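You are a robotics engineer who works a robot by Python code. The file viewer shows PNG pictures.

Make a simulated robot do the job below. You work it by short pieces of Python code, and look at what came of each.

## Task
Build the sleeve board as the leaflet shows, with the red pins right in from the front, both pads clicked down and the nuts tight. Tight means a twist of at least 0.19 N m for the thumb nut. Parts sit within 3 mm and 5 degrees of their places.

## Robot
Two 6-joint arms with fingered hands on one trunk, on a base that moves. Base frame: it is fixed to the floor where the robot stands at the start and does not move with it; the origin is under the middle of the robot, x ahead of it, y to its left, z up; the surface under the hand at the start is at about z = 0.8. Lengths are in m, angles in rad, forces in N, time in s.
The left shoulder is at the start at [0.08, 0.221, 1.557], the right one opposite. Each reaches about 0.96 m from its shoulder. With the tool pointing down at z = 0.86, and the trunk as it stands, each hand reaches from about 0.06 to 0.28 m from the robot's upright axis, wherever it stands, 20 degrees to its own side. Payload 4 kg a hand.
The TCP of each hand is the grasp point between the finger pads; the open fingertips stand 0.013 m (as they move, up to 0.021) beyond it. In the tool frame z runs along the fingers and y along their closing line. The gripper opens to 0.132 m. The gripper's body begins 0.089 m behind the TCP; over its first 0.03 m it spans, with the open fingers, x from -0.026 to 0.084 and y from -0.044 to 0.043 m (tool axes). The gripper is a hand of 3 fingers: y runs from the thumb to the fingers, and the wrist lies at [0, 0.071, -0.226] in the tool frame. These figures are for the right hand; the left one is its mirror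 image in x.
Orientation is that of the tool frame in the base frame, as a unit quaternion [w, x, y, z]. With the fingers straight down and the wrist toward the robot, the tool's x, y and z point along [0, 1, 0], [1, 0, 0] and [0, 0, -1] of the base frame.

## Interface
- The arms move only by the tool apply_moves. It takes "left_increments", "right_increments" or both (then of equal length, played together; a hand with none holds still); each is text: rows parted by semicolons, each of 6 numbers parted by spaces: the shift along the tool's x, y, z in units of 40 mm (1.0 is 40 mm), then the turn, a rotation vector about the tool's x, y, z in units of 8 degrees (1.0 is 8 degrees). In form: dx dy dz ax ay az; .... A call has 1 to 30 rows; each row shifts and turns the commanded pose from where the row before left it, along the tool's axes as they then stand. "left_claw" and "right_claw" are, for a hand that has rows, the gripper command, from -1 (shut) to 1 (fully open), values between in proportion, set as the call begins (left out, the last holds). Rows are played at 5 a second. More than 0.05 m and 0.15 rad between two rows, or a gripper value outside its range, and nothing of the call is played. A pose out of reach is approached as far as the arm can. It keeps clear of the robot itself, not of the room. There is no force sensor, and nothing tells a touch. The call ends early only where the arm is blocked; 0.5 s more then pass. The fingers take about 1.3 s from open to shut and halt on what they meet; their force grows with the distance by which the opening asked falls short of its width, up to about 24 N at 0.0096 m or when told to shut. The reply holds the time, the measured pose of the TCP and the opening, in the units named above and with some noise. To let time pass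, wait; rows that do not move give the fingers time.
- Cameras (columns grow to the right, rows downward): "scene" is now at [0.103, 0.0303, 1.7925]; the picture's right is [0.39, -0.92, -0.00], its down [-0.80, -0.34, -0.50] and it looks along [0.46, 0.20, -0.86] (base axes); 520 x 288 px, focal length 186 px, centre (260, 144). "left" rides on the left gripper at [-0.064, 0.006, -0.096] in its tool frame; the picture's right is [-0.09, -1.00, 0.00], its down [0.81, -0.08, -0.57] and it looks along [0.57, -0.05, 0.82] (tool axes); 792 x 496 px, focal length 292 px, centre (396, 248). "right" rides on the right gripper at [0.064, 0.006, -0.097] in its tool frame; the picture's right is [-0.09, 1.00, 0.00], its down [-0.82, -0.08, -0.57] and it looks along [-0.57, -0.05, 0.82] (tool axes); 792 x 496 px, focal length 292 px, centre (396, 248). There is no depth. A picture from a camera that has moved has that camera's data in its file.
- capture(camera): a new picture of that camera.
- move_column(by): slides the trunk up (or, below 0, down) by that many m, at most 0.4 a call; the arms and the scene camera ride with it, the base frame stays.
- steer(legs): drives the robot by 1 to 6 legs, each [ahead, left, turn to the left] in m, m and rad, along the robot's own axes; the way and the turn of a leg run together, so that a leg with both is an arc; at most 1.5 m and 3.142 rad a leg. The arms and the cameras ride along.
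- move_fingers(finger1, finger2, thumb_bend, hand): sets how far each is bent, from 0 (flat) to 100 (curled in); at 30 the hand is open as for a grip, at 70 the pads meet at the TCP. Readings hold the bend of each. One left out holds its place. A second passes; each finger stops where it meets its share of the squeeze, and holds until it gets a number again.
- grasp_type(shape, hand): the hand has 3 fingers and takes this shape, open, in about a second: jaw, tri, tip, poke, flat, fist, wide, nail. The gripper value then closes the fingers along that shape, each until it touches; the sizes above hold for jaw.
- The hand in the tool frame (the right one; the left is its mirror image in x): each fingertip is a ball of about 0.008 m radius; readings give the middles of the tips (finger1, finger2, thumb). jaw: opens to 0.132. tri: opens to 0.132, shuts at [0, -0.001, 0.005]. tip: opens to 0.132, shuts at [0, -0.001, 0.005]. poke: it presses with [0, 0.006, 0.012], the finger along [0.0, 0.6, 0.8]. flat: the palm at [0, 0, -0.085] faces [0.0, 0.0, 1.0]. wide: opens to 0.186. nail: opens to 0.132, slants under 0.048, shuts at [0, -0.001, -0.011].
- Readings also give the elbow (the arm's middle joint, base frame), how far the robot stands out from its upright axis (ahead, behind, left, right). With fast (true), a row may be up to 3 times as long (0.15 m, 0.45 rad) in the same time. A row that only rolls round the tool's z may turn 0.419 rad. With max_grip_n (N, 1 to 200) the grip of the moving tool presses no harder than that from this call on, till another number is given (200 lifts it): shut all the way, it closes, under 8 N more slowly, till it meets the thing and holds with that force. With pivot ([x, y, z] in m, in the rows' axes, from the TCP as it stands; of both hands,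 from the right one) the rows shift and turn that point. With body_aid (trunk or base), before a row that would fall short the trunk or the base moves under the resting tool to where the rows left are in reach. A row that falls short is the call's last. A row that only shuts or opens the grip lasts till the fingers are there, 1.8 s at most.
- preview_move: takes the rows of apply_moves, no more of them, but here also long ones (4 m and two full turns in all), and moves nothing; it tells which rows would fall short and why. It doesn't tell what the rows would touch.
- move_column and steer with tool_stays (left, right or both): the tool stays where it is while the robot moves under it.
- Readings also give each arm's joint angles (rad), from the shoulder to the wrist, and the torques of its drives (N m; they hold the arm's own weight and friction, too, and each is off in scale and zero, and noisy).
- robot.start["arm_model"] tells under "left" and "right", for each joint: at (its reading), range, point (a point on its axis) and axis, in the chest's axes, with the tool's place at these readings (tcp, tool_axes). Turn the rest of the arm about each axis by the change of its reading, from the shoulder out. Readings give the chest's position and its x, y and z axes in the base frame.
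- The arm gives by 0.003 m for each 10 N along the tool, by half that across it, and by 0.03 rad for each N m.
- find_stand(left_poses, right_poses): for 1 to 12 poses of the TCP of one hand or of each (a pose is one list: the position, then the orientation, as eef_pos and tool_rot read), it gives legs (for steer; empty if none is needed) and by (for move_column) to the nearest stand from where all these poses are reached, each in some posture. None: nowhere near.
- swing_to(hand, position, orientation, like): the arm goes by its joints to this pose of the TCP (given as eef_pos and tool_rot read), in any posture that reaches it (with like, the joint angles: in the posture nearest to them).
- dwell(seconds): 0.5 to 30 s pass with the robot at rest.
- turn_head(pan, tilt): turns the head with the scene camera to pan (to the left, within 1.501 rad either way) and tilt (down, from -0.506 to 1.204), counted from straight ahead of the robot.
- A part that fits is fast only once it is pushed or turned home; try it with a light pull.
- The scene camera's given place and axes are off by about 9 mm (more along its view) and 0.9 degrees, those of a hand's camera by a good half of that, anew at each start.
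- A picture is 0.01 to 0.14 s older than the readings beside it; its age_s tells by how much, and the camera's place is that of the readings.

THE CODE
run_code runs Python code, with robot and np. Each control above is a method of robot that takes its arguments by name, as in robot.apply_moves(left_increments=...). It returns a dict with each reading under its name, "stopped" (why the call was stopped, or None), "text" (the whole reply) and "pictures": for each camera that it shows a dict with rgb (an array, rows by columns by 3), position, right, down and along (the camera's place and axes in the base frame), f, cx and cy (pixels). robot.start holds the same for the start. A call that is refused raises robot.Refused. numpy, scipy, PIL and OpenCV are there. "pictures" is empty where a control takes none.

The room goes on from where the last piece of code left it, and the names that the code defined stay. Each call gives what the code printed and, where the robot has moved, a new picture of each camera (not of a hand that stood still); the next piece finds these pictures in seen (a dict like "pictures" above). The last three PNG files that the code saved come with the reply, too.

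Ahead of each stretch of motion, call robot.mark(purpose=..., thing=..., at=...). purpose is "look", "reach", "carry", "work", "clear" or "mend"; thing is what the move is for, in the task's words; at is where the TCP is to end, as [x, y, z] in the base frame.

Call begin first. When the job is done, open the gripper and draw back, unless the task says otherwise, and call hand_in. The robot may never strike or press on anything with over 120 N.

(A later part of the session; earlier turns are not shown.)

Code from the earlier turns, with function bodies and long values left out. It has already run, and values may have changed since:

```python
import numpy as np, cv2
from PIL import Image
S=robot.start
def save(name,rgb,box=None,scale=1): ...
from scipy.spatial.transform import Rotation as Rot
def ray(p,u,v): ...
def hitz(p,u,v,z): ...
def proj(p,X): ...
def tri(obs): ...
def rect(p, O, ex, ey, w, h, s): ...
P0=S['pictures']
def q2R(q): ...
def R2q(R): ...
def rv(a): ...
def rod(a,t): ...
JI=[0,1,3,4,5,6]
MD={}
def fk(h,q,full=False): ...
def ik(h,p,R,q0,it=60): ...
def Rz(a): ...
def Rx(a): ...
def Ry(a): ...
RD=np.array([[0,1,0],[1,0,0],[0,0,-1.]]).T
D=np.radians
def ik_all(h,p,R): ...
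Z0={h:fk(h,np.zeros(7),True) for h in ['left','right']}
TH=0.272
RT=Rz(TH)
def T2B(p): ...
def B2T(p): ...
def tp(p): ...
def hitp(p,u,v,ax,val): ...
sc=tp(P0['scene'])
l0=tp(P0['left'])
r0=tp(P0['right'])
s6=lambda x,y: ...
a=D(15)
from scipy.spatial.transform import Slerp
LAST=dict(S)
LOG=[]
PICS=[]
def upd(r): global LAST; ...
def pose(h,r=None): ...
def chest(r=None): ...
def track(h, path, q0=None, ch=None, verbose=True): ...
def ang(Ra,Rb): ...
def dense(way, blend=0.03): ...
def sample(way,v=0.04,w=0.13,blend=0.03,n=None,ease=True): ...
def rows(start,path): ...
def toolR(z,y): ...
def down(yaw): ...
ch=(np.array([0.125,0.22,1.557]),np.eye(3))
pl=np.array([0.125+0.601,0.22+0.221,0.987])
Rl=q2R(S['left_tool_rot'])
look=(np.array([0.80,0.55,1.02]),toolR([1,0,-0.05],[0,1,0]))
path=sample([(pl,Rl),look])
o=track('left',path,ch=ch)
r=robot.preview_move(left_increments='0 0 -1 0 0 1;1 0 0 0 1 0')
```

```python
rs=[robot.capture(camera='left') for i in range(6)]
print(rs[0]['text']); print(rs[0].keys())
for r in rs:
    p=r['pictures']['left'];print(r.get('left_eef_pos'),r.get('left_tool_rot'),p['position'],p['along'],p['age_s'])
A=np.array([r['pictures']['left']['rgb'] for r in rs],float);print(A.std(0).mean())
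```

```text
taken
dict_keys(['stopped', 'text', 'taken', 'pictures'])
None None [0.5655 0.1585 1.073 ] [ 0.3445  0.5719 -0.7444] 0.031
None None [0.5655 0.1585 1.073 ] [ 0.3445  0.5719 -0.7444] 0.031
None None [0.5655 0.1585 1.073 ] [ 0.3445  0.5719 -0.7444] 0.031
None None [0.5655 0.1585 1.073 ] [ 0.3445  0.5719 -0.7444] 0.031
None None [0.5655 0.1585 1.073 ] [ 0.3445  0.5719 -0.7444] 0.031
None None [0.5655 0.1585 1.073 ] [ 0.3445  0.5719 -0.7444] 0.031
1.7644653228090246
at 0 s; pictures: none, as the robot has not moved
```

```python
def keep(r,tag=''):
    for k,p in r.get('pictures',{}).items():
        q=tp(p);q['cam']=k;q['tag']=tag
        if k!='scene': q['tcp']=pose(k)
        PICS.append(q)
def snap(cam,tag='',n=4):
    ps=[robot.capture(camera=cam)['pictures'][cam] for i in range(n)]
    q=tp(ps[-1]);q['rgb']=np.mean([p['rgb'] for p in ps],0).round().astype(np.uint8);q['cam']=cam;q['tag']=tag
    q['position']=np.mean([B2T(p['position']) for p in ps],0)
    if cam!='scene': q['tcp']=pose(cam)
    PICS.append(q);q['id']=len(PICS)-1
    return q
L0=snap('left','start');R0=snap('right','start');SC0=snap('scene','start')
def mark(purpose,thing,at): robot.mark(purpose=purpose,thing=thing,at=[float(x) for x in T2B(at)])
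def show(r):
    print('t',r['clock'],'stopped',r['stopped'])
    for h in ['left','right']:
        p,R=pose(h,r);print(h,p.round(4),'z',R[:,2].round(3),'y',R[:,1].round(3),'w',r[h+'_grip_width'],'q',r[h+'_joint angles'])
    x,y,a=r['robot x, y, heading'];print('robot',B2T([x,y,0])[:2].round(4),round(a-TH,4),'chest',chest(r)[0].round(4))
d=T2B([0.12,0.22,0])[:2];V=np.array([[np.sin(TH),-(1-np.cos(TH))],[1-np.cos(TH),np.sin(TH)]])/TH
leg=np.linalg.solve(V,d);print(leg)
mark('reach','work place between the tray and the base board',[0.726,0.441,0.987])
r=upd(robot.steer(legs=[[float(leg[0]),float(leg[1]),TH]]));print(r['text']);show(r)
L1=snap('left','stand');R1=snap('right','stand');SC1=snap('scene','stand')
```

```text
[0.08933925 0.23496195]
clock: 2.7
left_eef_pos: [0.5812, 0.6147, 0.9881]
left_tool_rot: [0.149, 0.586, 0.772, 0.197]
left_grip_width: 0.1319
left_shape: jaw
left_bend: [30.0, 30.0, 30.0]
left_fingertips: [[-0.0121, 0.0745, 0.0053], [0.0118, 0.074, 0.0052], [-0.0005, -0.075, 0.0037]]
left_joint angles: [0.0, 0.258, 0.0, 1.473, 0.0, -1.929, 0.0]
left_joint torques: [0.03, 16.18, -1.51, 6.45, -0.18, -0.09, 0.01]
left_elbow: [0.2039, 0.5094, 1.204]
right_eef_pos: [0.5887, 0.4398, 0.9872]
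right_tool_rot: [0.0, 0.605, 0.796, -0.001]
right_grip_width: 0.1319
right_shape: jaw
right_bend: [30.0, 30.0, 30.0]
right_fingertips: [[0.012, 0.0737, 0.0049], [-0.0122, 0.0736, 0.0048], [0.0, -0.0748, 0.0038]]
right_joint angles: [-0.457, 0.759, 0.0, 0.635, 0.319, -2.019, 0.503]
right_joint torques: [1.69, 29.96, -0.21, 9.12, 0.2, 0.03, 0.24]
right_elbow: [0.4076, 0.2399, 1.3097]
trunk travel left (down, up): [-0.809, 0.031]
robot x, y, heading: [0.0543, 0.2391, 0.273]
stands out: [0.701, 0.29, 0.293, 0.317]
chest position: [0.0609, 0.2415, 1.5564]
chest axes: [[0.9633, 0.2686, -0.0027], [-0.2686, 0.9633, 0.0], [0.0026, 0.0007, 1.0]]
head pan, tilt: [0.403, 1.042]
t 2.7 stopped None
left [0.725  0.436  0.9881] z [ 0.479  0.001 -0.878] y [ 0.878 -0.     0.479] w 0.1319 q [0.0, 0.258, 0.0, 1.473, 0.0, -1.929, 0.0]
right [0.6852 0.2655 0.9872] z [-0.002 -0.001 -1.   ] y [ 1.    -0.001 -0.002] w 0.1319 q [-0.457, 0.759, 0.0, 0.635, 0.319, -2.019, 0.503]
robot [0.1165 0.2157] 0.001 chest [0.1235 0.2163 1.5564]
at 3 s; pictures: scene, right, left
```

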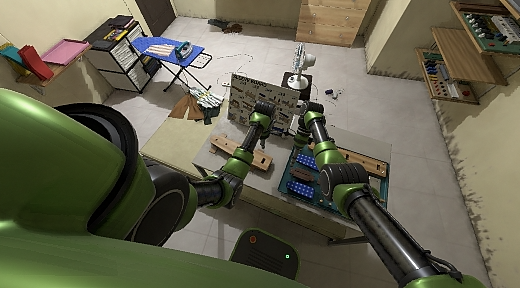

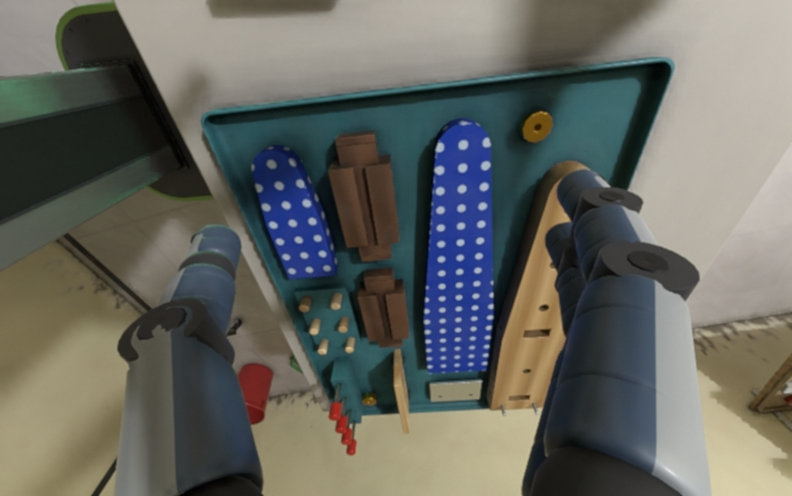

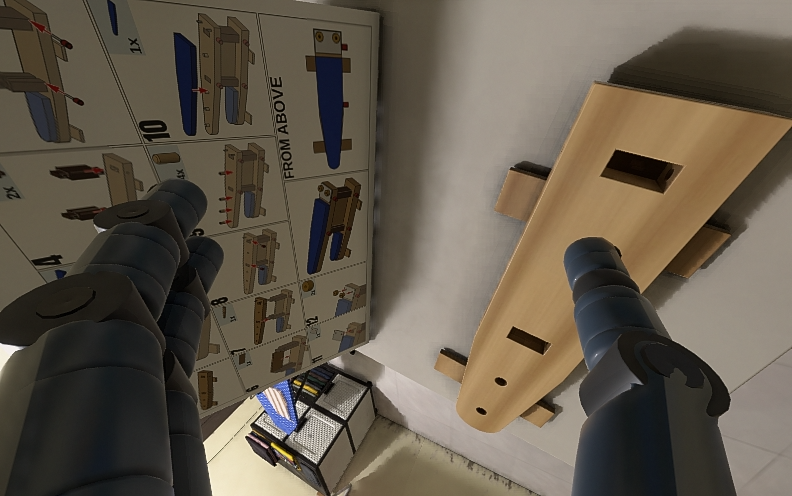

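```python
CMD={h:pose(h) for h in ['left','right']}
def play(paths,claw=None,**kw):
    # paths: dict hand-> list of (p,R) of equal length
    n=len(next(iter(paths.values())));r=None
    for i in range(0,n,30):
        a=dict(kw)
        for h,pa in paths.items():
            a[h+'_increments']=';'.join(rows(CMD[h],pa[i:i+30]))
            if claw and h in claw and i==0: a[h+'_claw']=float(claw[h])
        r=upd(robot.apply_moves(**a))
        for h,pa in paths.items(): CMD[h]=pa[i:i+30][-1]
        if r['stopped']:
            print('STOPPED',r['stopped']);break
    return r
def err(h):
    p,R=pose(h);pc,Rc=CMD[h]
    print(h,'at',p.round(4),'meas-cmd mm',((p-pc)*1000).round(1),'deg',np.degrees(Rot.from_matrix(R@Rc.T).as_rotvec()).round(2),'w',LAST[h+'_grip_width'],'q',LAST[h+'_joint angles'])
def go(h,way,v=0.04,w=0.13,blend=0.03,claw=None,dry=False,ease=True,**kw):
    path=sample([CMD[h]]+list(way),v,w,blend,ease=ease)
    o=track(h,path)
    if dry: return o
    assert all(x is not None and x[1]>-0.015 for x in o),'not reachable'
    r=play({h:path},None if claw is None else {h:claw},**kw);err(h)
    return r
look=(np.array([0.785,0.55,1.0]),toolR([1,0,0.0],[0,1,0]))
mark('look','leaflet',look[0])
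r=go('left',[look]);print(r['text'])
L2=snap('left','leaflet',8)
save('a.png',L2['rgb'],(130,20,660,430),3)
```

```text
left n 16 unreach 0 min margin 0.11 max jump 0.16 end [ 0.47  0.24  0.    0.81  1.78 -1.23 -0.55]
left at [0.783  0.5501 1.0014] meas-cmd mm [-2.   0.1  1.4] deg [-0.07  0.09  0.1 ] w 0.1319 q [0.475, 0.218, 0.0, 0.855, 1.77, -1.225, -0.536]
clock: 7.3
left_eef_pos: [0.6064, 0.7402, 1.0014]
left_tool_rot: [0.7, -0.097, 0.701, 0.096]
left_grip_width: 0.1319
left_shape: jaw
left_bend: [30.0, 30.0, 30.0]
left_fingertips: [[-0.0121, 0.0745, 0.0053], [0.0118, 0.074, 0.0052], [-0.0005, -0.075, 0.0037]]
left_joint angles: [0.475, 0.218, 0.0, 0.855, 1.77, -1.225, -0.536]
left_joint torques: [-1.13, 13.63, -1.6, 6.06, 0.65, -0.56, -0.1]
left_elbow: [0.1603, 0.5534, 1.1986]
right_eef_pos: [0.5881, 0.4413, 0.9855]
right_tool_rot: [0.0, 0.605, 0.796, -0.001]
right_grip_width: 0.1319
right_shape: jaw
right_bend: [30.0, 30.0, 30.0]
right_fingertips: [[0.012, 0.0737, 0.0049], [-0.0122, 0.0736, 0.0048], [0.0, -0.0748, 0.0038]]
right_joint angles: [-0.456, 0.761, 0.0, 0.632, 0.318, -2.018, 0.501]
right_joint torques: [1.92, 29.19, -0.07, 8.95, 0.25, 0.03, 0.26]
right_elbow: [0.4076, 0.2399, 1.3097]
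left joints allow a turn about the tool's z of: [4.014, -0.698]
trunk travel left (down, up): [-0.809, 0.031]
robot x, y, heading: [0.0543, 0.239, 0.273]
stands out: [0.702, 0.29, 0.471, 0.315]
chest position: [0.0605, 0.2421, 1.5554]
chest axes: [[0.9632, 0.2687, -0.0027], [-0.2687, 0.9632, -0.0011], [0.0023, 0.0018, 1.0]]
head pan, tilt: [0.403, 1.042]
at 7 s; pictures: scene, left, a.png
```

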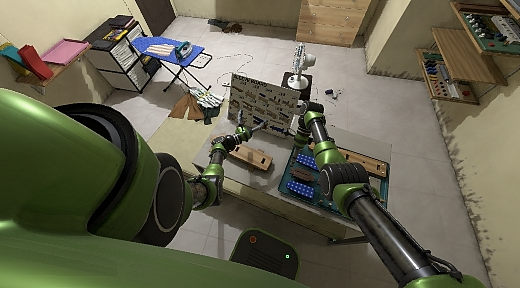

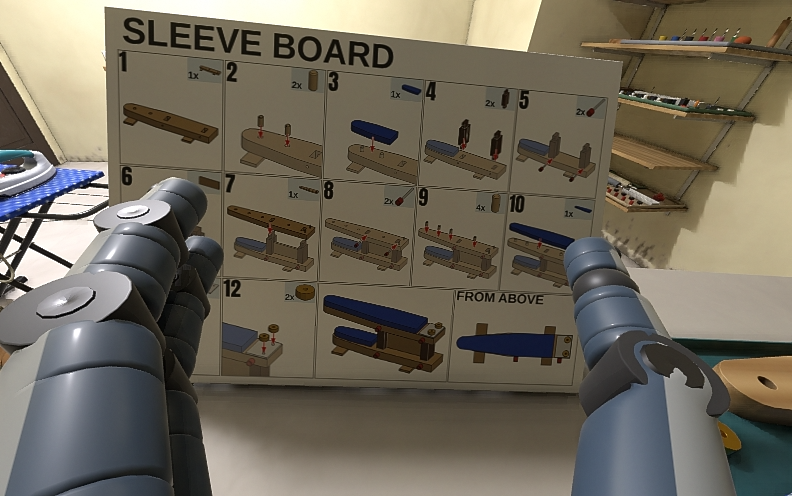

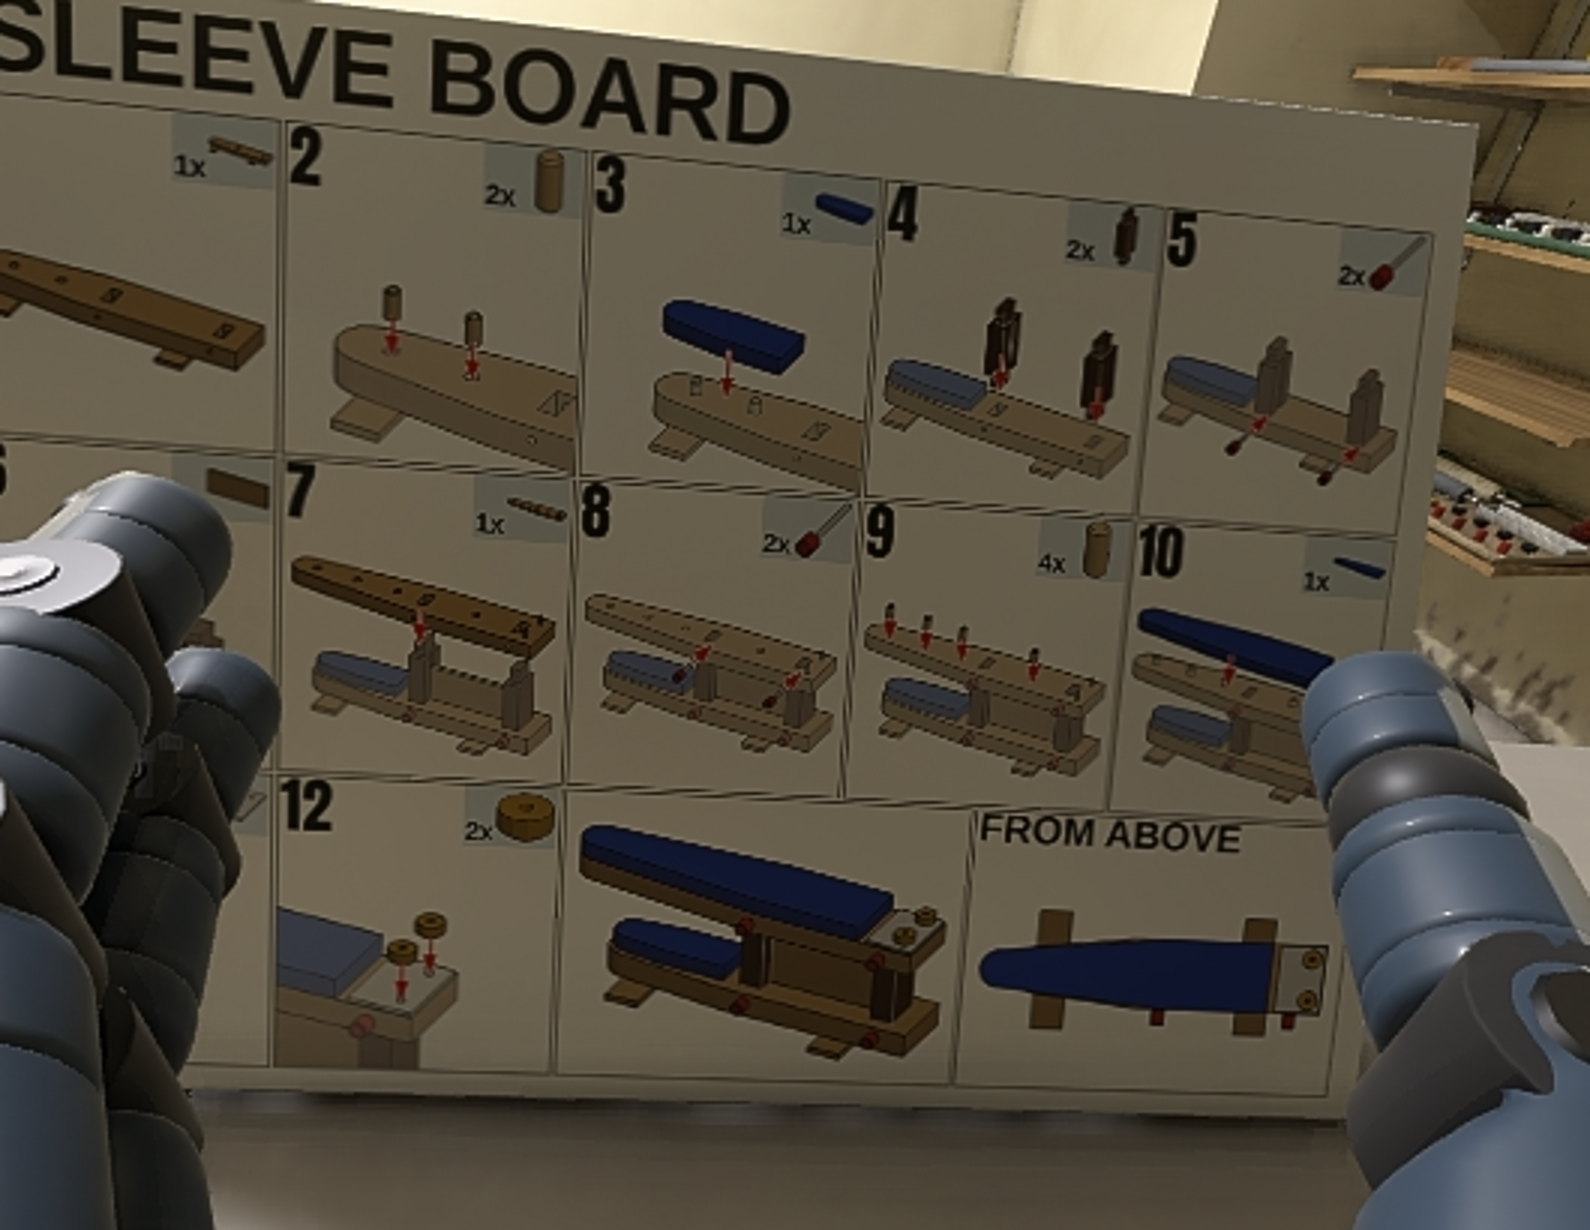

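```python
def gam(rgb,g=0.6,k=1.0): return np.clip(255*(k*rgb/255.)**g,0,255).astype(np.uint8)
save('a.png',gam(L2['rgb'],0.7,1.6),(415,80,615,200),8)
save('b.png',gam(L1['rgb'],0.7,1.6),(0,0,390,420),3.5)
save('c.png',gam(R1['rgb'],0.8,1.2),(220,90,600,470),3.5)
```

```text
at 7 s; pictures: a.png, b.png, c.png
```

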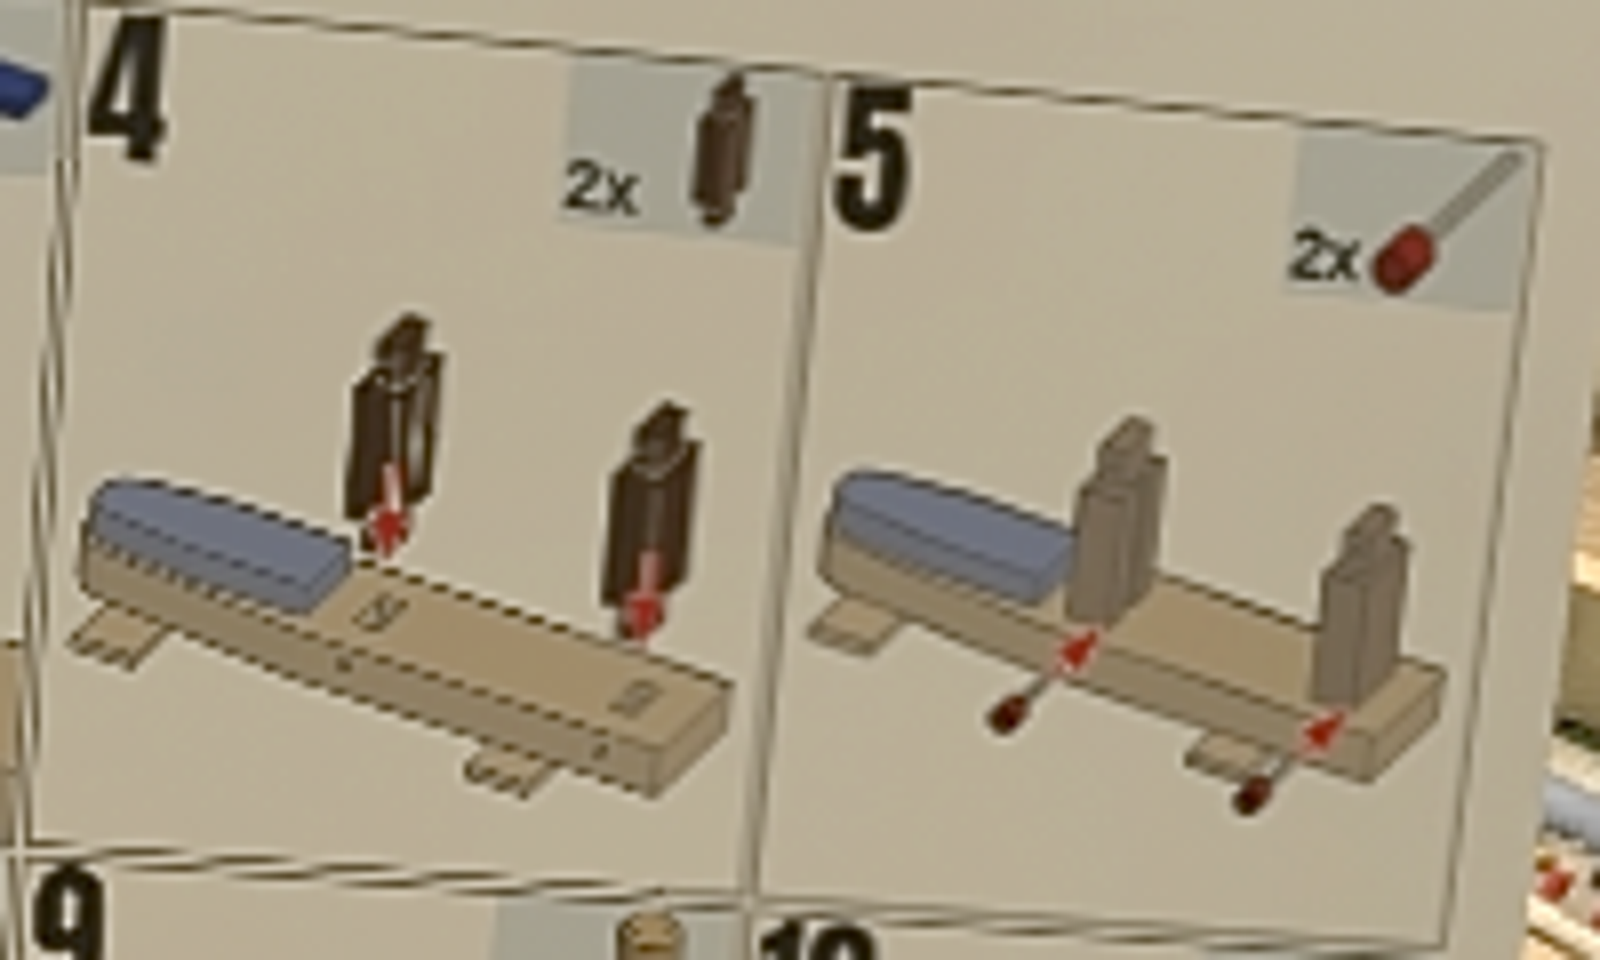

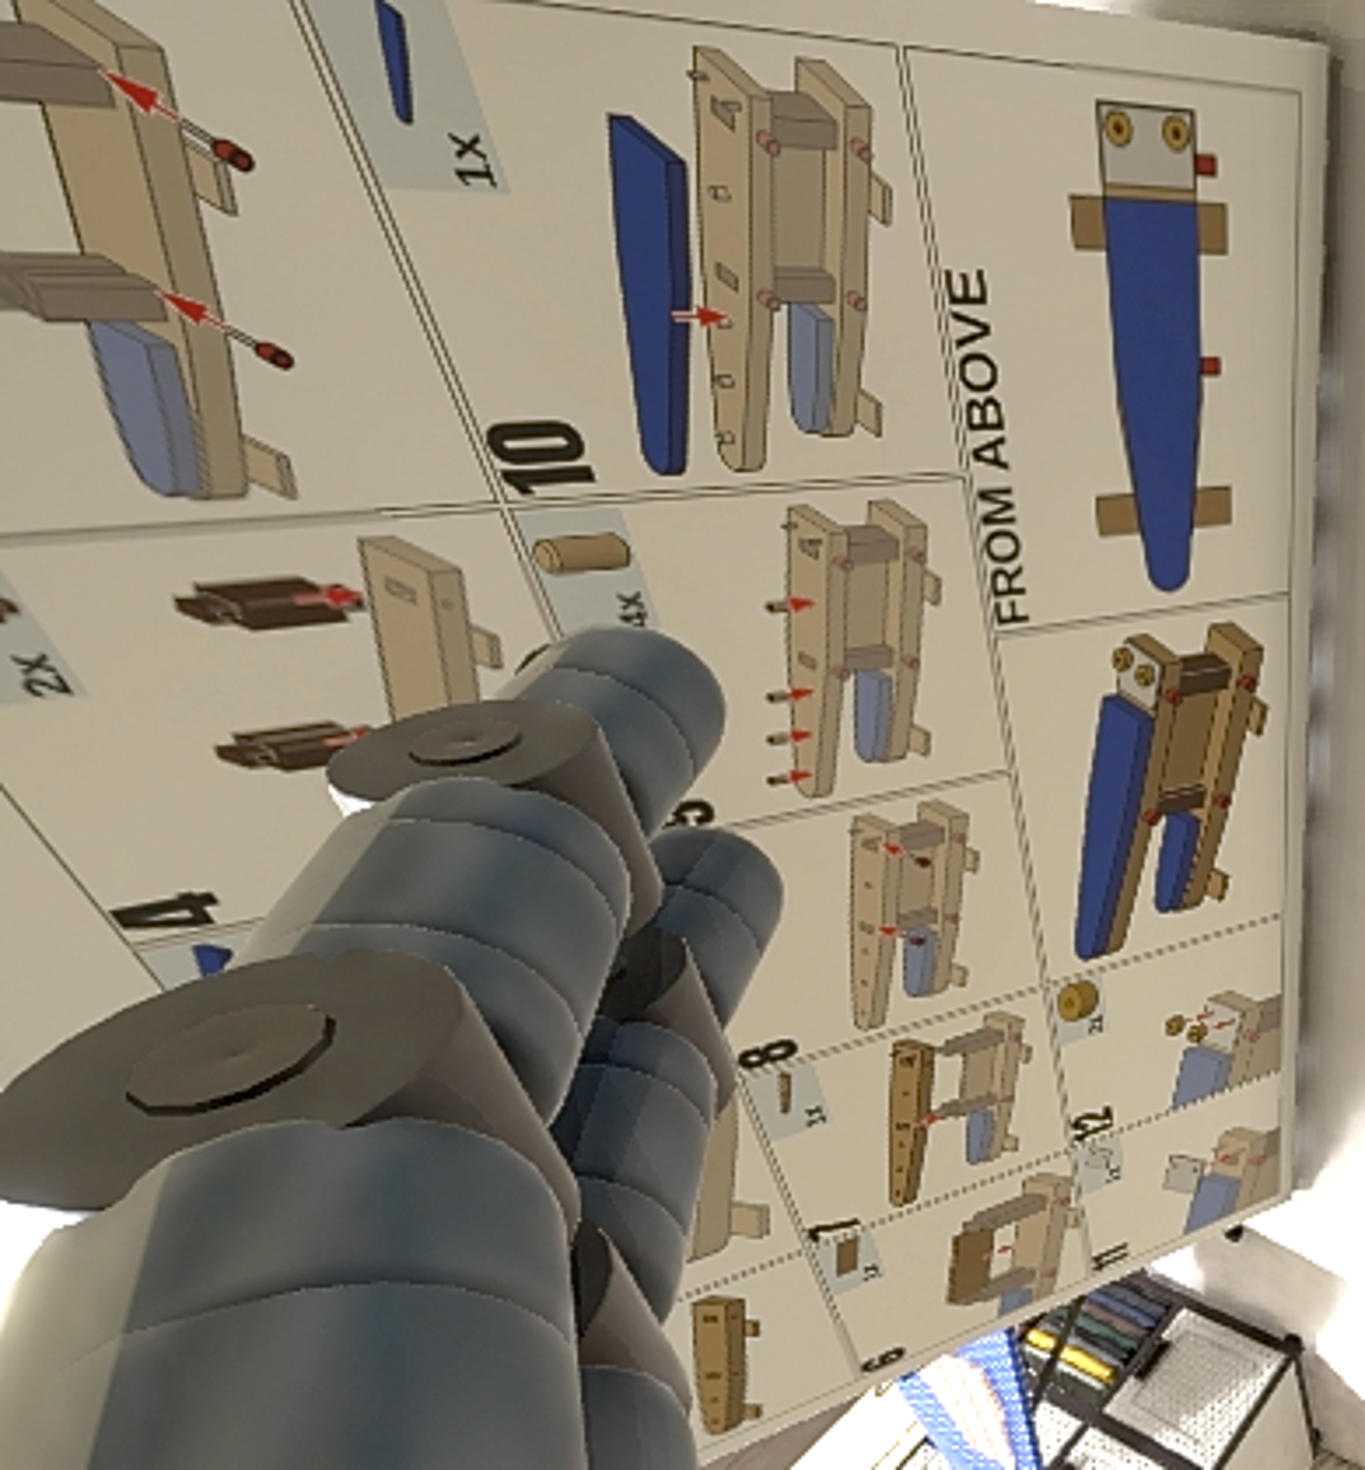

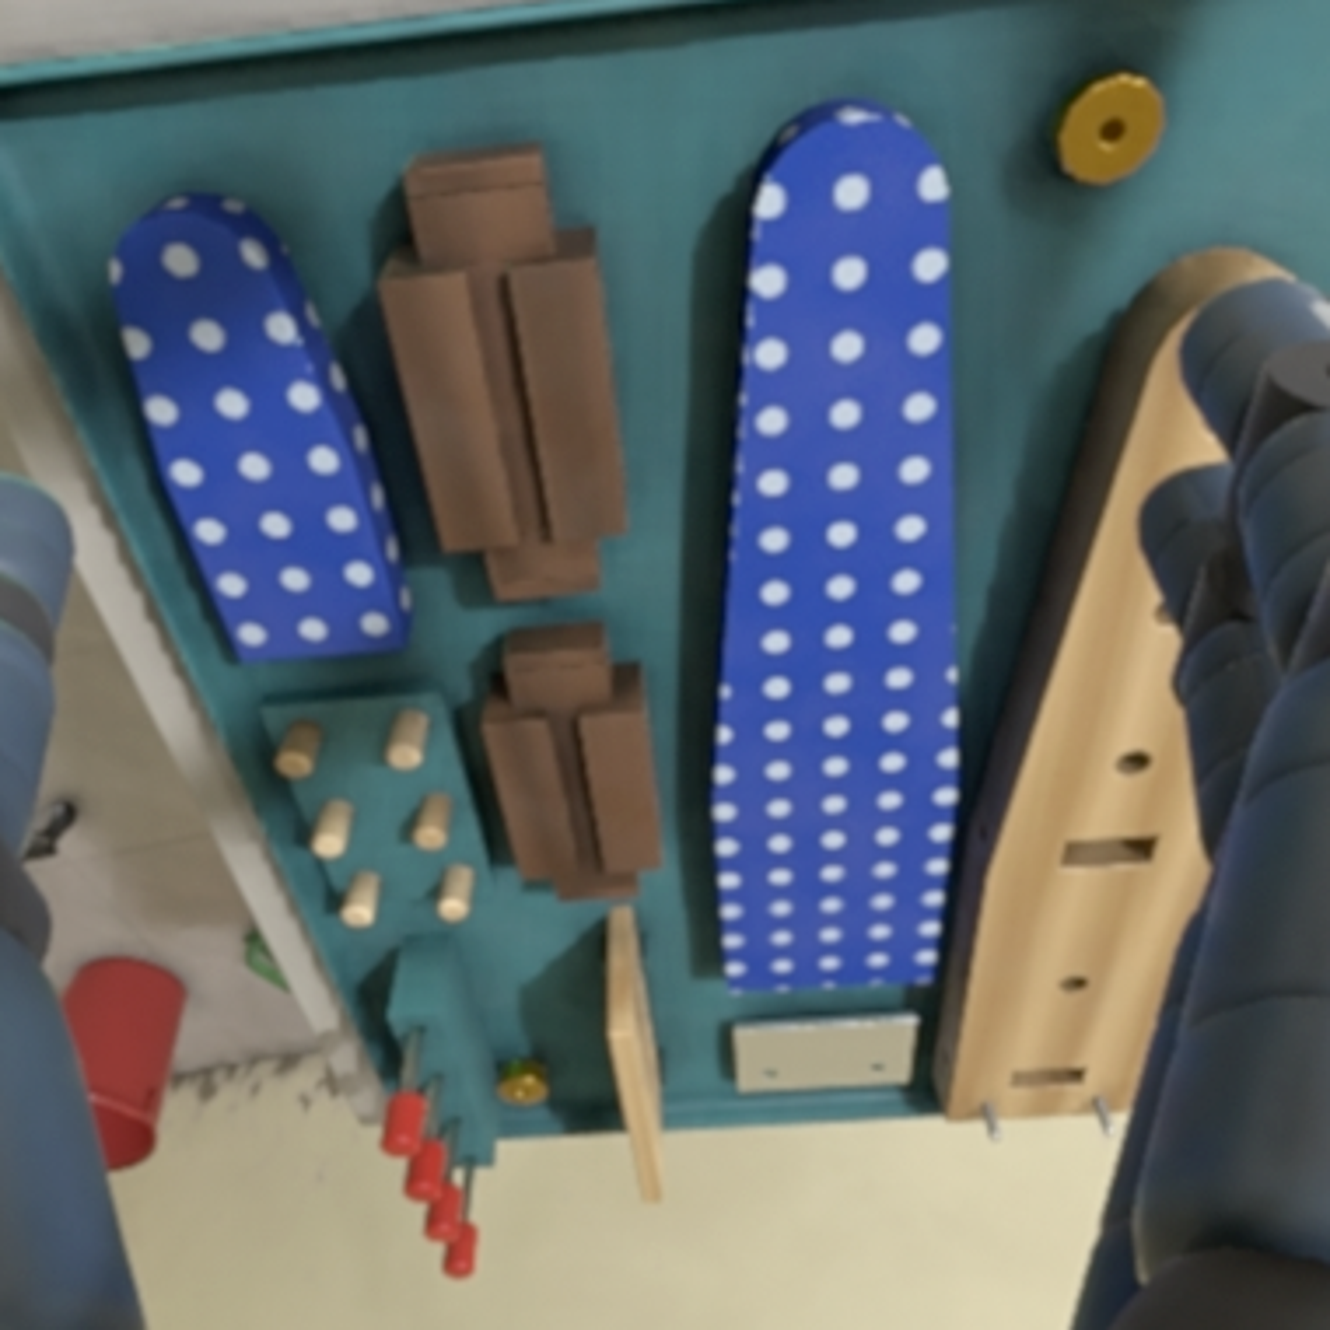

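```python
def camR(p):
    U,_,Vt=np.linalg.svd(np.c_[p['right'],p['down'],p['along']]);return U@Vt
for p in PICS:
    if p['cam']!='scene':
        t,R=p['tcp'];print(p['id'],p['cam'],(R.T@(p['position']-t)*1000).round(2),np.degrees(Rot.from_matrix(R.T@camR(p)).as_rotvec()).round(2),p['f'])
def grid(name,p,box,scale,g=0.7,k=1.3,step=10,pts=None,lines=None):
    rgb=gam(p['rgb'],g,k) if isinstance(p,dict) else p
    x0,y0,x1,y1=[int(round(b)) for b in box]
    M=np.array([[scale,0,-x0*scale],[0,scale,-y0*scale]],float)
    im=cv2.warpAffine(rgb,M,(int((x1-x0)*scale),int((y1-y0)*scale)),flags=cv2.INTER_CUBIC)
    if step:
        for x in range(-(-x0//step)*step,x1,step):
            X=int((x-x0)*scale);cv2.line(im,(X,0),(X,8),(255,255,0),1);cv2.putText(im,str(x),(X+2,20),0,0.4,(255,255,0),1)
        for y in range(-(-y0//step)*step,y1,step):
            Y=int((y-y0)*scale);cv2.line(im,(0,Y),(8,Y),(255,255,0),1);cv2.putText(im,str(y),(10,Y+4),0,0.4,(255,255,0),1)
    if pts is not None:
        for u,v in np.reshape(pts,(-1,2)):
            cv2.drawMarker(im,(int(round((u-x0)*scale)),int(round((v-y0)*scale))),(255,0,255),cv2.MARKER_CROSS,9,1)
    if lines is not None:
        for ln in lines:
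            q=((np.array(ln)-[x0,y0])*scale*16).round().astype(np.int32)
            cv2.polylines(im,[q],False,(0,255,0),1,cv2.LINE_AA,4)
    if name: Image.fromarray(im).save(name)
    return im
print(tri([(L0,369,345),(L1,379.5,12)]),tri([(L0,407,482),(L1,369,340)]))
print(tri([(L0,497.5,446.5),(L1,642,171)]))
print(tri([(L0,373.5,310),(R1,537.5,126.5)]))
a=D(20)
ims=[rect(p,[0.85+0.3*np.sin(a),0.80,0.8+0.3*np.cos(a)],[0,-1,0],[-np.sin(a),0,-np.cos(a)],0.5,0.33,1500) for p in (L0,L1,L2)]
Image.fromarray(gam(np.vstack(ims),0.7,1.5)).save('a.png')
```

```text
0 left [-63.6    6.29 -94.91] [-26.41  29.15 -92.02] 291.7
1 right [ 62.86   6.96 -96.4 ] [-26.52 -29.07  92.03] 291.7
3 left [-62.     7.13 -94.  ] [-26.48  29.02 -92.  ] 291.7
4 right [ 64.14   5.04 -97.19] [-26.45 -29.07  91.96] 291.7
6 left [-62.25   5.02 -95.16] [-26.32  29.14 -91.91] 291.7
(array([0.84406404, 0.35490666, 0.81191797]), [array([-1.4,  0. ]), array([2.8, 1.1])]) (array([0.82627839, 0.75290045, 0.82414084]), [array([-1.8, -0.7]), array([2.4, 1.1])])
(array([0.63046283, 0.42466591, 0.84552272]), [array([-1. , -0.9]), array([2.4, 1.4])])
(array([0.80408997, 0.26089798, 0.82316272]), [array([0.3, 0.1]), array([0.5, 0.1])])
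at 7 s; pictures: a.png
```

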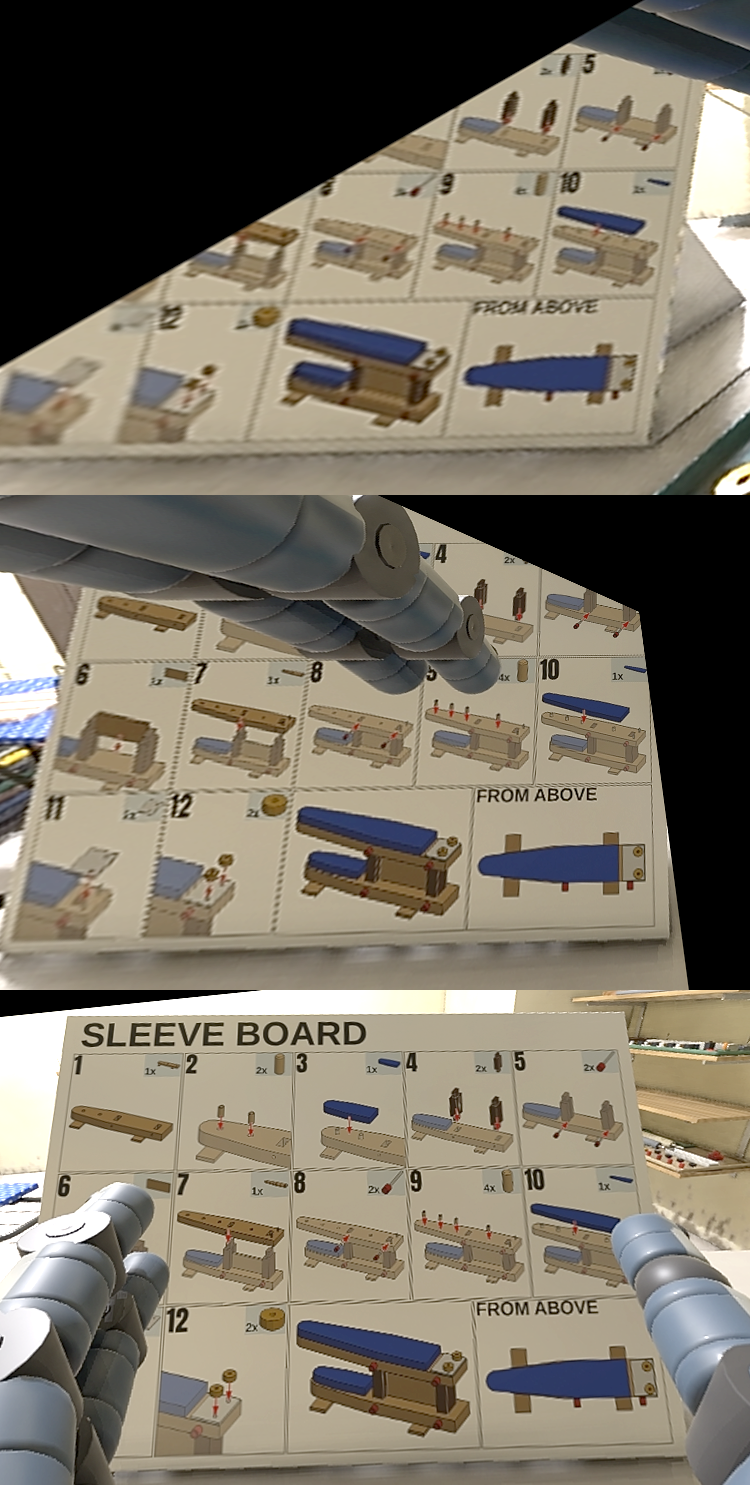

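```python
for i in range(4):
    r=upd(robot.dwell(seconds=0.5))
    print(r['clock'],list(r['pictures']),r['left_eef_pos'],r['left_tool_rot'],r['right_eef_pos'],r['chest position'],r['robot x, y, heading'],r['left_joint angles'],r['left_joint torques'])
    for c in ['left','right']:
        p=r['pictures'].get(c) or robot.capture(camera=c)['pictures'][c]
        print('   ',c,p['position'],p['along'],p['right'])
```

```text
7.8 [] [0.6066, 0.7402, 1.0015] [0.7, -0.097, 0.701, 0.096] [0.5883, 0.4414, 0.9855] [0.0607, 0.2423, 1.5554] [0.0543, 0.239, 0.273] [0.475, 0.218, 0.0, 0.855, 1.772, -1.225, -0.536] [-0.63, 13.92, -1.48, 5.94, 0.57, -0.66, -0.12]
    left [0.5136 0.7194 1.0638] [ 0.8029  0.1676 -0.5721] [ 0.2662 -0.9594  0.0927]
    right [0.5778 0.5036 1.0831] [ 0.1005 -0.5685 -0.8165] [ 0.984   0.1786 -0.0032]
8.3 [] [0.6066, 0.7402, 1.0015] [0.7, -0.097, 0.701, 0.096] [0.5882, 0.4413, 0.9854] [0.0607, 0.2423, 1.5554] [0.0543, 0.239, 0.273] [0.475, 0.218, 0.0, 0.855, 1.772, -1.225, -0.536] [-0.68, 14.12, -1.53, 5.88, 0.58, -0.65, -0.11]
    left [0.5136 0.7194 1.0638] [ 0.8029  0.1676 -0.5721] [ 0.2663 -0.9594  0.0927]
    right [0.5778 0.5035 1.083 ] [ 0.1005 -0.5685 -0.8165] [ 0.984   0.1786 -0.0033]
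8.8 [] [0.6066, 0.7402, 1.0015] [0.7, -0.097, 0.701, 0.096] [0.5882, 0.4413, 0.9854] [0.0606, 0.2422, 1.5554] [0.0543, 0.239, 0.273] [0.475, 0.218, 0.0, 0.855, 1.772, -1.225, -0.536] [-0.73, 14.0, -1.58, 5.8, 0.57, -0.66, -0.11]
    left [0.5136 0.7194 1.0638] [ 0.803   0.1677 -0.5721] [ 0.2662 -0.9594  0.0927]
    right [0.5778 0.5035 1.083 ] [ 0.1005 -0.5686 -0.8164] [ 0.984   0.1786 -0.0033]
9.4 [] [0.6065, 0.7402, 1.0015] [0.7, -0.097, 0.701, 0.096] [0.5882, 0.4413, 0.9854] [0.0606, 0.2422, 1.5554] [0.0543, 0.239, 0.273] [0.475, 0.218, 0.0, 0.855, 1.772, -1.225, -0.536] [-0.76, 13.96, -1.5, 5.83, 0.58, -0.67, -0.12]
    left [0.5136 0.7194 1.0638] [ 0.803   0.1676 -0.5721] [ 0.2662 -0.9594  0.0927]
    right [0.5778 0.5035 1.083 ] [ 0.1005 -0.5686 -0.8164] [ 0.984   0.1786 -0.0033]
at 9 s; pictures: scene
```

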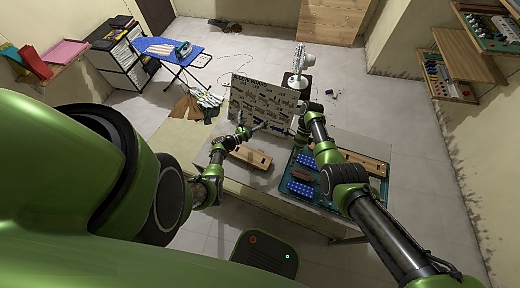

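```python
c35=lambda x,y:(220+x/3.5-0.5,90+y/3.5-0.5)
print('dowel back-left',tri([(L0,1136/2,345/2),(R1,*c35(403,752))]))
print('dowel front-left',tri([(L0,1279/2,338/2),(R1,*c35(294,762))]))
print('dowel back-mid',tri([(L0,1151/2,203/2),(R1,*c35(430,833))]))
print('dowel front-mid',tri([(L0,1312/2,182/2),(R1,*c35(328,843))]))
print('dowel back-right',tri([(L0,1165/2,35/2),(R1,*c35(454,906)),(R0,801/2,10/2)]))
print('dowel front-right',tri([(R1,*c35(358,913)),(R0,696/2,55/2)]))
print('pin1',tri([(R1,*c35(402,1138)),(R0,798/2,248/2)]))
print('pin4',tri([(R1,*c35(459,1265)),(R0,901/2,525/2)]))
print('panel top ends',tri([(R1,*c35(622,1033)),(R0,1055/2,38/2)]),tri([(R1,*c35(653,1200)),(R0,1097/2,445/2)]))
for uv in [(501,381),(482,411),(529,340),(642,171)]: print(hitz(L1,*uv,0.848))
def solve(h,p,R,near=None,ch=None):
    c,Rc=ch or chest();so=[s for s in ik_all(h,Rc.T@(np.array(p)-c),Rc.T@R) if s[0][3]>-0.2]
    if near is None: near=LAST[h+'_joint angles']
    ok=[s for s in so if s[1]>0] or so
    return min(ok,key=lambda s:np.abs(s[0]-near).sum()) if ok else None
def jway(h,goal,start=None,q0=None,n=12,ch=None,near=None):
    # joint-interpolated waypoints, ends exactly on start / goal
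    c,Rc=ch or chest();start=start or CMD[h]
    qa=min(ik_all(h,Rc.T@(start[0]-c),Rc.T@start[1]) or [(np.array(LAST[h+'_joint angles']),0)],key=lambda s:np.abs(s[0]-(LAST[h+'_joint angles'] if q0 is None else q0)).sum())[0]
    qb,g=solve(h,*goal,near=qa if near is None else near,ch=(c,Rc))
    out=[]
    for t in np.linspace(0,1,n+1)[1:-1]:
        p,R=fk(h,qa+(qb-qa)*t);out.append((c+Rc@p,Rc@R))
    return out+[(np.array(goal[0],float),goal[1])]
def desc(path):
    for p,R in path: print(p.round(3),'z',R[:,2].round(2),'y',R[:,1].round(2))
parkR=(np.array([0.62,-0.2,1.08]),down(120))
print(solve('right',*parkR));w=jway('right',parkR);desc(w)
midL=(np.array([0.64,0.42,1.03]),down(120));print(solve('left',*midL));desc(jway('left',midL))
```

```text
dowel back-left (array([0.58799108, 0.06920421, 0.82529074]), [array([-0.2, -0.1]), array([-0.1, -0. ])])
dowel front-left (array([0.54699842, 0.06744079, 0.82501215]), [array([-0.8, -0.3]), array([-0.5,  0. ])])
dowel back-mid (array([0.58840409, 0.02193663, 0.82283992]), [array([0.5, 0.1]), array([0.2, 0. ])])
dowel front-mid (array([0.54749195, 0.02099044, 0.82384634]), [array([-0.4, -0.1]), array([-0.2,  0. ])])
dowel back-right (array([ 0.59019137, -0.02485065,  0.8223066 ]), [array([ 0.7, -1.3]), array([1. , 0.1]), array([-2. , -0.8])])
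dowel front-right (array([ 0.55059779, -0.02362247,  0.82394567]), [array([1.2, 0. ]), array([-2.3,  0.2])])
pin1 (array([ 0.56642578, -0.08435734,  0.88571374]), [array([0.9, 0.1]), array([-1.9,  0.1])])
pin4 (array([ 0.56807784, -0.20329258,  0.88701954]), [array([1. , 0.3]), array([-2. , -0.1])])
panel top ends (array([ 0.65693941, -0.061248  ,  0.86057333]), [array([1.2, 0.6]), array([-3.2,  0.3])]) (array([ 0.658333  , -0.21245771,  0.85955426]), [array([1. , 0.7]), array([-2.4, -0.4])])
[0.64607969 0.6671593  0.848     ]
[0.64888939 0.73708342 0.848     ]
[0.64161205 0.59264203 0.848     ]
[0.63258127 0.42366194 0.848     ]
(array([ 0.33250672,  0.12600079,  0.        ,  1.90200875, -0.43666207,
       -1.46859513, -2.50753849]), np.float64(0.49443150605445974))
[0.72  0.247 0.984] z [ 0.11  0.14 -0.98] y [0.98 0.12 0.12]
[0.747 0.225 0.987] z [ 0.19  0.26 -0.95] y [0.93 0.25 0.26]
[0.767 0.198 0.993] z [ 0.26  0.35 -0.9 ] y [0.84 0.37 0.39]
[0.779 0.167 1.001] z [ 0.29  0.43 -0.85] y [0.72 0.49 0.49]
[0.783 0.131 1.01 ] z [ 0.3   0.48 -0.82] y [0.57 0.6  0.56]
[0.779 0.093 1.018] z [ 0.29  0.51 -0.81] y [0.39 0.71 0.59]
[0.767 0.05  1.026] z [ 0.26  0.51 -0.82] y [0.22 0.8  0.56]
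[0.749 0.004 1.033] z [ 0.22  0.47 -0.85] y [0.04 0.87 0.49]
[ 0.725 -0.044  1.04 ] z [ 0.18  0.4  -0.9 ] y [-0.12  0.91  0.39]
[ 0.696 -0.095  1.049] z [ 0.13  0.3  -0.95] y [-0.27  0.93  0.26]
[ 0.661 -0.148  1.062] z [ 0.07  0.16 -0.98] y [-0.39  0.91  0.12]
[ 0.62 -0.2   1.08] z [ 0.  0. -1.] y [-0.5   0.87  0.  ]
(array([ 0.11002038,  0.08994994,  0.        ,  1.79661539,  0.63074543,
       -1.55879016,  2.08349906]), np.float64(0.4483398417150375))
[0.789 0.52  0.999] z [ 0.99 -0.1  -0.11] y [ 0.09  0.99 -0.07]
[0.789 0.494 0.995] z [ 0.96 -0.18 -0.23] y [ 0.16  0.98 -0.13]
[0.784 0.471 0.99 ] z [ 0.9  -0.25 -0.35] y [ 0.19  0.96 -0.19]
[0.776 0.451 0.986] z [ 0.83 -0.29 -0.48] y [ 0.2   0.95 -0.23]
[0.764 0.437 0.982] z [ 0.74 -0.31 -0.6 ] y [ 0.18  0.95 -0.26]
[0.75  0.427 0.98 ] z [ 0.64 -0.3  -0.71] y [ 0.14  0.95 -0.27]
[0.733 0.421 0.98 ] z [ 0.53 -0.26 -0.81] y [ 0.07  0.96 -0.27]
[0.716 0.419 0.983] z [ 0.42 -0.21 -0.88] y [-0.02  0.97 -0.24]
[0.697 0.418 0.99 ] z [ 0.31 -0.15 -0.94] y [-0.12  0.97 -0.2 ]
[0.678 0.419 1.001] z [ 0.2  -0.09 -0.98] y [-0.24  0.96 -0.14]
[0.66  0.42  1.014] z [ 0.1  -0.04 -0.99] y [-0.37  0.93 -0.07]
[0.64 0.42 1.03] z [ 0.  0. -1.] y [-0.5   0.87  0.  ]
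at 9 s; pictures: none, as the robot has not moved
```

```python
def go2(ways,v=0.04,w=0.13,blend=0.03,claw=None,dry=False,**kw):
    n=max(len(sample([CMD[h]]+list(wy),v,w,blend)) for h,wy in ways.items())
    paths={h:sample([CMD[h]]+list(wy),v,w,blend,n=n) for h,wy in ways.items()}
    for h in paths:
        o=track(h,paths[h])
        if not dry: assert all(x is not None and x[1]>-0.02 for x in o),'not reachable'
    if dry: return paths
    r=play(paths,claw,**kw)
    for h in paths: err(h)
    return r
wR=jway('right',parkR)
mark('reach','dowel',midL[0])
r=go2({'left':jway('left',midL),'right':wR[:9]});show(r)
L3=snap('left','mid');R3=snap('right','mid')
```

```text
left n 17 unreach 0 min margin 0.45 max jump 0.18 end [ 0.11  0.09  0.    1.8   0.63 -1.56  2.08]
right n 17 unreach 0 min margin 0.01 max jump 0.15 end [ 0.14  0.29  0.    1.57 -0.25 -1.6  -1.76]
left at [0.6387 0.419  1.0291] meas-cmd mm [-1.3 -1.  -0.9] deg [-0.2  -0.26 -0.04] w 0.1319 q [0.115, 0.075, 0.0, 1.812, 0.635, -1.56, 2.079]
right at [ 0.7242 -0.0442  1.0396] meas-cmd mm [-1.2  0.1 -0.6] deg [-0.1   0.   -0.04] w 0.1319 q [0.138, 0.274, 0.0, 1.595, -0.25, -1.604, -1.759]
t 14.0 stopped None
left [0.6387 0.419  1.0291] z [ 0.004 -0.003 -1.   ] y [-0.499  0.866 -0.005] w 0.1319 q [0.115, 0.075, 0.0, 1.812, 0.635, -1.56, 2.079]
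right [ 0.7242 -0.0442  1.0396] z [ 0.179  0.402 -0.898] y [-0.121  0.915  0.385] w 0.1319 q [0.138, 0.274, 0.0, 1.595, -0.25, -1.604, -1.759]
robot [0.1165 0.2156] 0.001 chest [0.1238 0.2157 1.5577]
at 14 s; pictures: scene, right, left
```

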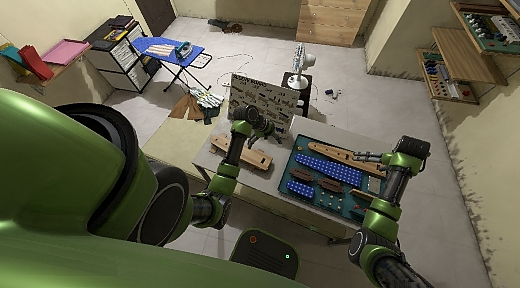

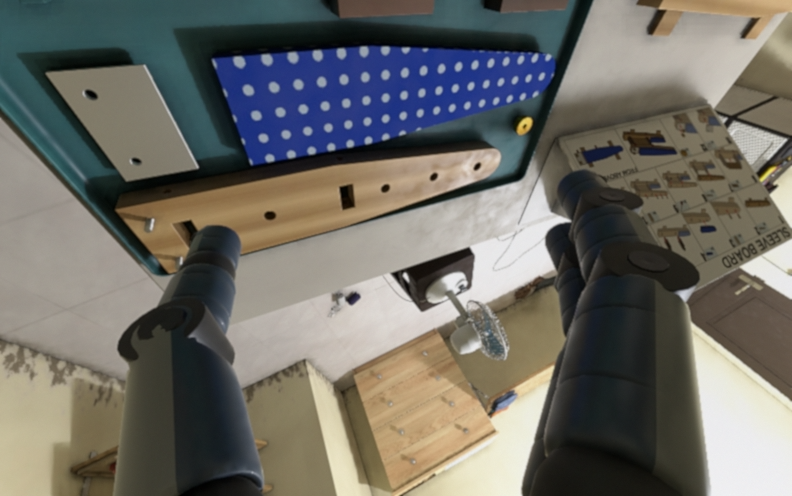

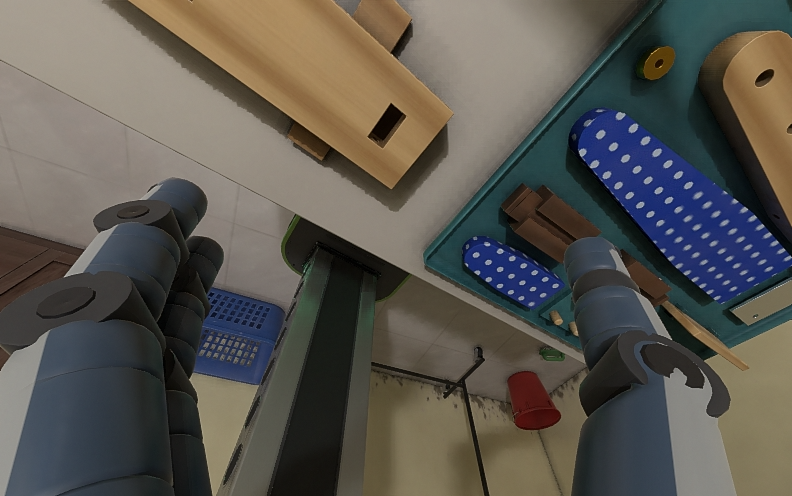

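```python
aboveD=(np.array([0.59,0.075,1.0]),down(100))
mark('reach','dowel',aboveD[0])
r=go2({'left':[aboveD],'right':wR[9:]});show(r)
L4=snap('left','rack');R4=snap('right','park')
for p in PICS:
    if p['cam']!='scene':
        t,R=p['tcp'];print(p['id'],p['cam'],(R.T@(p['position']-t)*1000).round(2),np.degrees(Rot.from_matrix(R.T@camR(p)).as_rotvec()).round(2),p['f'])
```

```text
left n 11 unreach 0 min margin 0.47 max jump 0.09 end [-0.65  0.26  0.    1.48  0.48 -1.22  2.35]
right n 11 unreach 0 min margin 0.42 max jump 0.08 end [ 0.33  0.12  0.    1.9  -0.44 -1.46 -2.5 ]
left at [0.5909 0.0741 1.0004] meas-cmd mm [ 0.9 -0.9  0.4] deg [ 0.01  0.11 -0.04] w 0.1319 q [-0.66, 0.258, 0.0, 1.494, 0.476, -1.234, 2.363]
right at [ 0.6193 -0.1995  1.0791] meas-cmd mm [-0.7  0.5 -0.9] deg [ 0.24 -0.08 -0.04] w 0.1319 q [0.335, 0.113, 0.0, 1.922, -0.431, -1.477, -2.512]
t 17.6 stopped None
left [0.5909 0.0741 1.0004] z [-0.002  0.    -1.   ] y [-0.173  0.985  0.   ] w 0.1319 q [-0.66, 0.258, 0.0, 1.494, 0.476, -1.234, 2.363]
right [ 0.6193 -0.1995  1.0791] z [ 0.001  0.004 -1.   ] y [-0.499  0.866  0.003] w 0.1319 q [0.335, 0.113, 0.0, 1.922, -0.431, -1.477, -2.512]
robot [0.1165 0.2156] 0.001 chest [0.1228 0.2135 1.5568]
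0 left [-63.6    6.29 -94.91] [-26.41  29.15 -92.02] 291.7
1 right [ 62.86   6.96 -96.4 ] [-26.52 -29.07  92.03] 291.7
3 left [-62.     7.13 -94.  ] [-26.48  29.02 -92.  ] 291.7
4 right [ 64.14   5.04 -97.19] [-26.45 -29.07  91.96] 291.7
6 left [-62.25   5.02 -95.16] [-26.32  29.14 -91.91] 291.7
7 left [-66.04   7.22 -97.  ] [-26.46  29.1  -92.02] 291.7
8 right [ 64.33   5.55 -96.43] [-26.62 -29.05  92.08] 291.7
9 left [-63.71   6.19 -96.82] [-26.44  29.12 -92.07] 291.7
10 right [ 64.82   5.14 -98.51] [-26.53 -29.15  92.04] 291.7
at 18 s; pictures: scene, right, left
```

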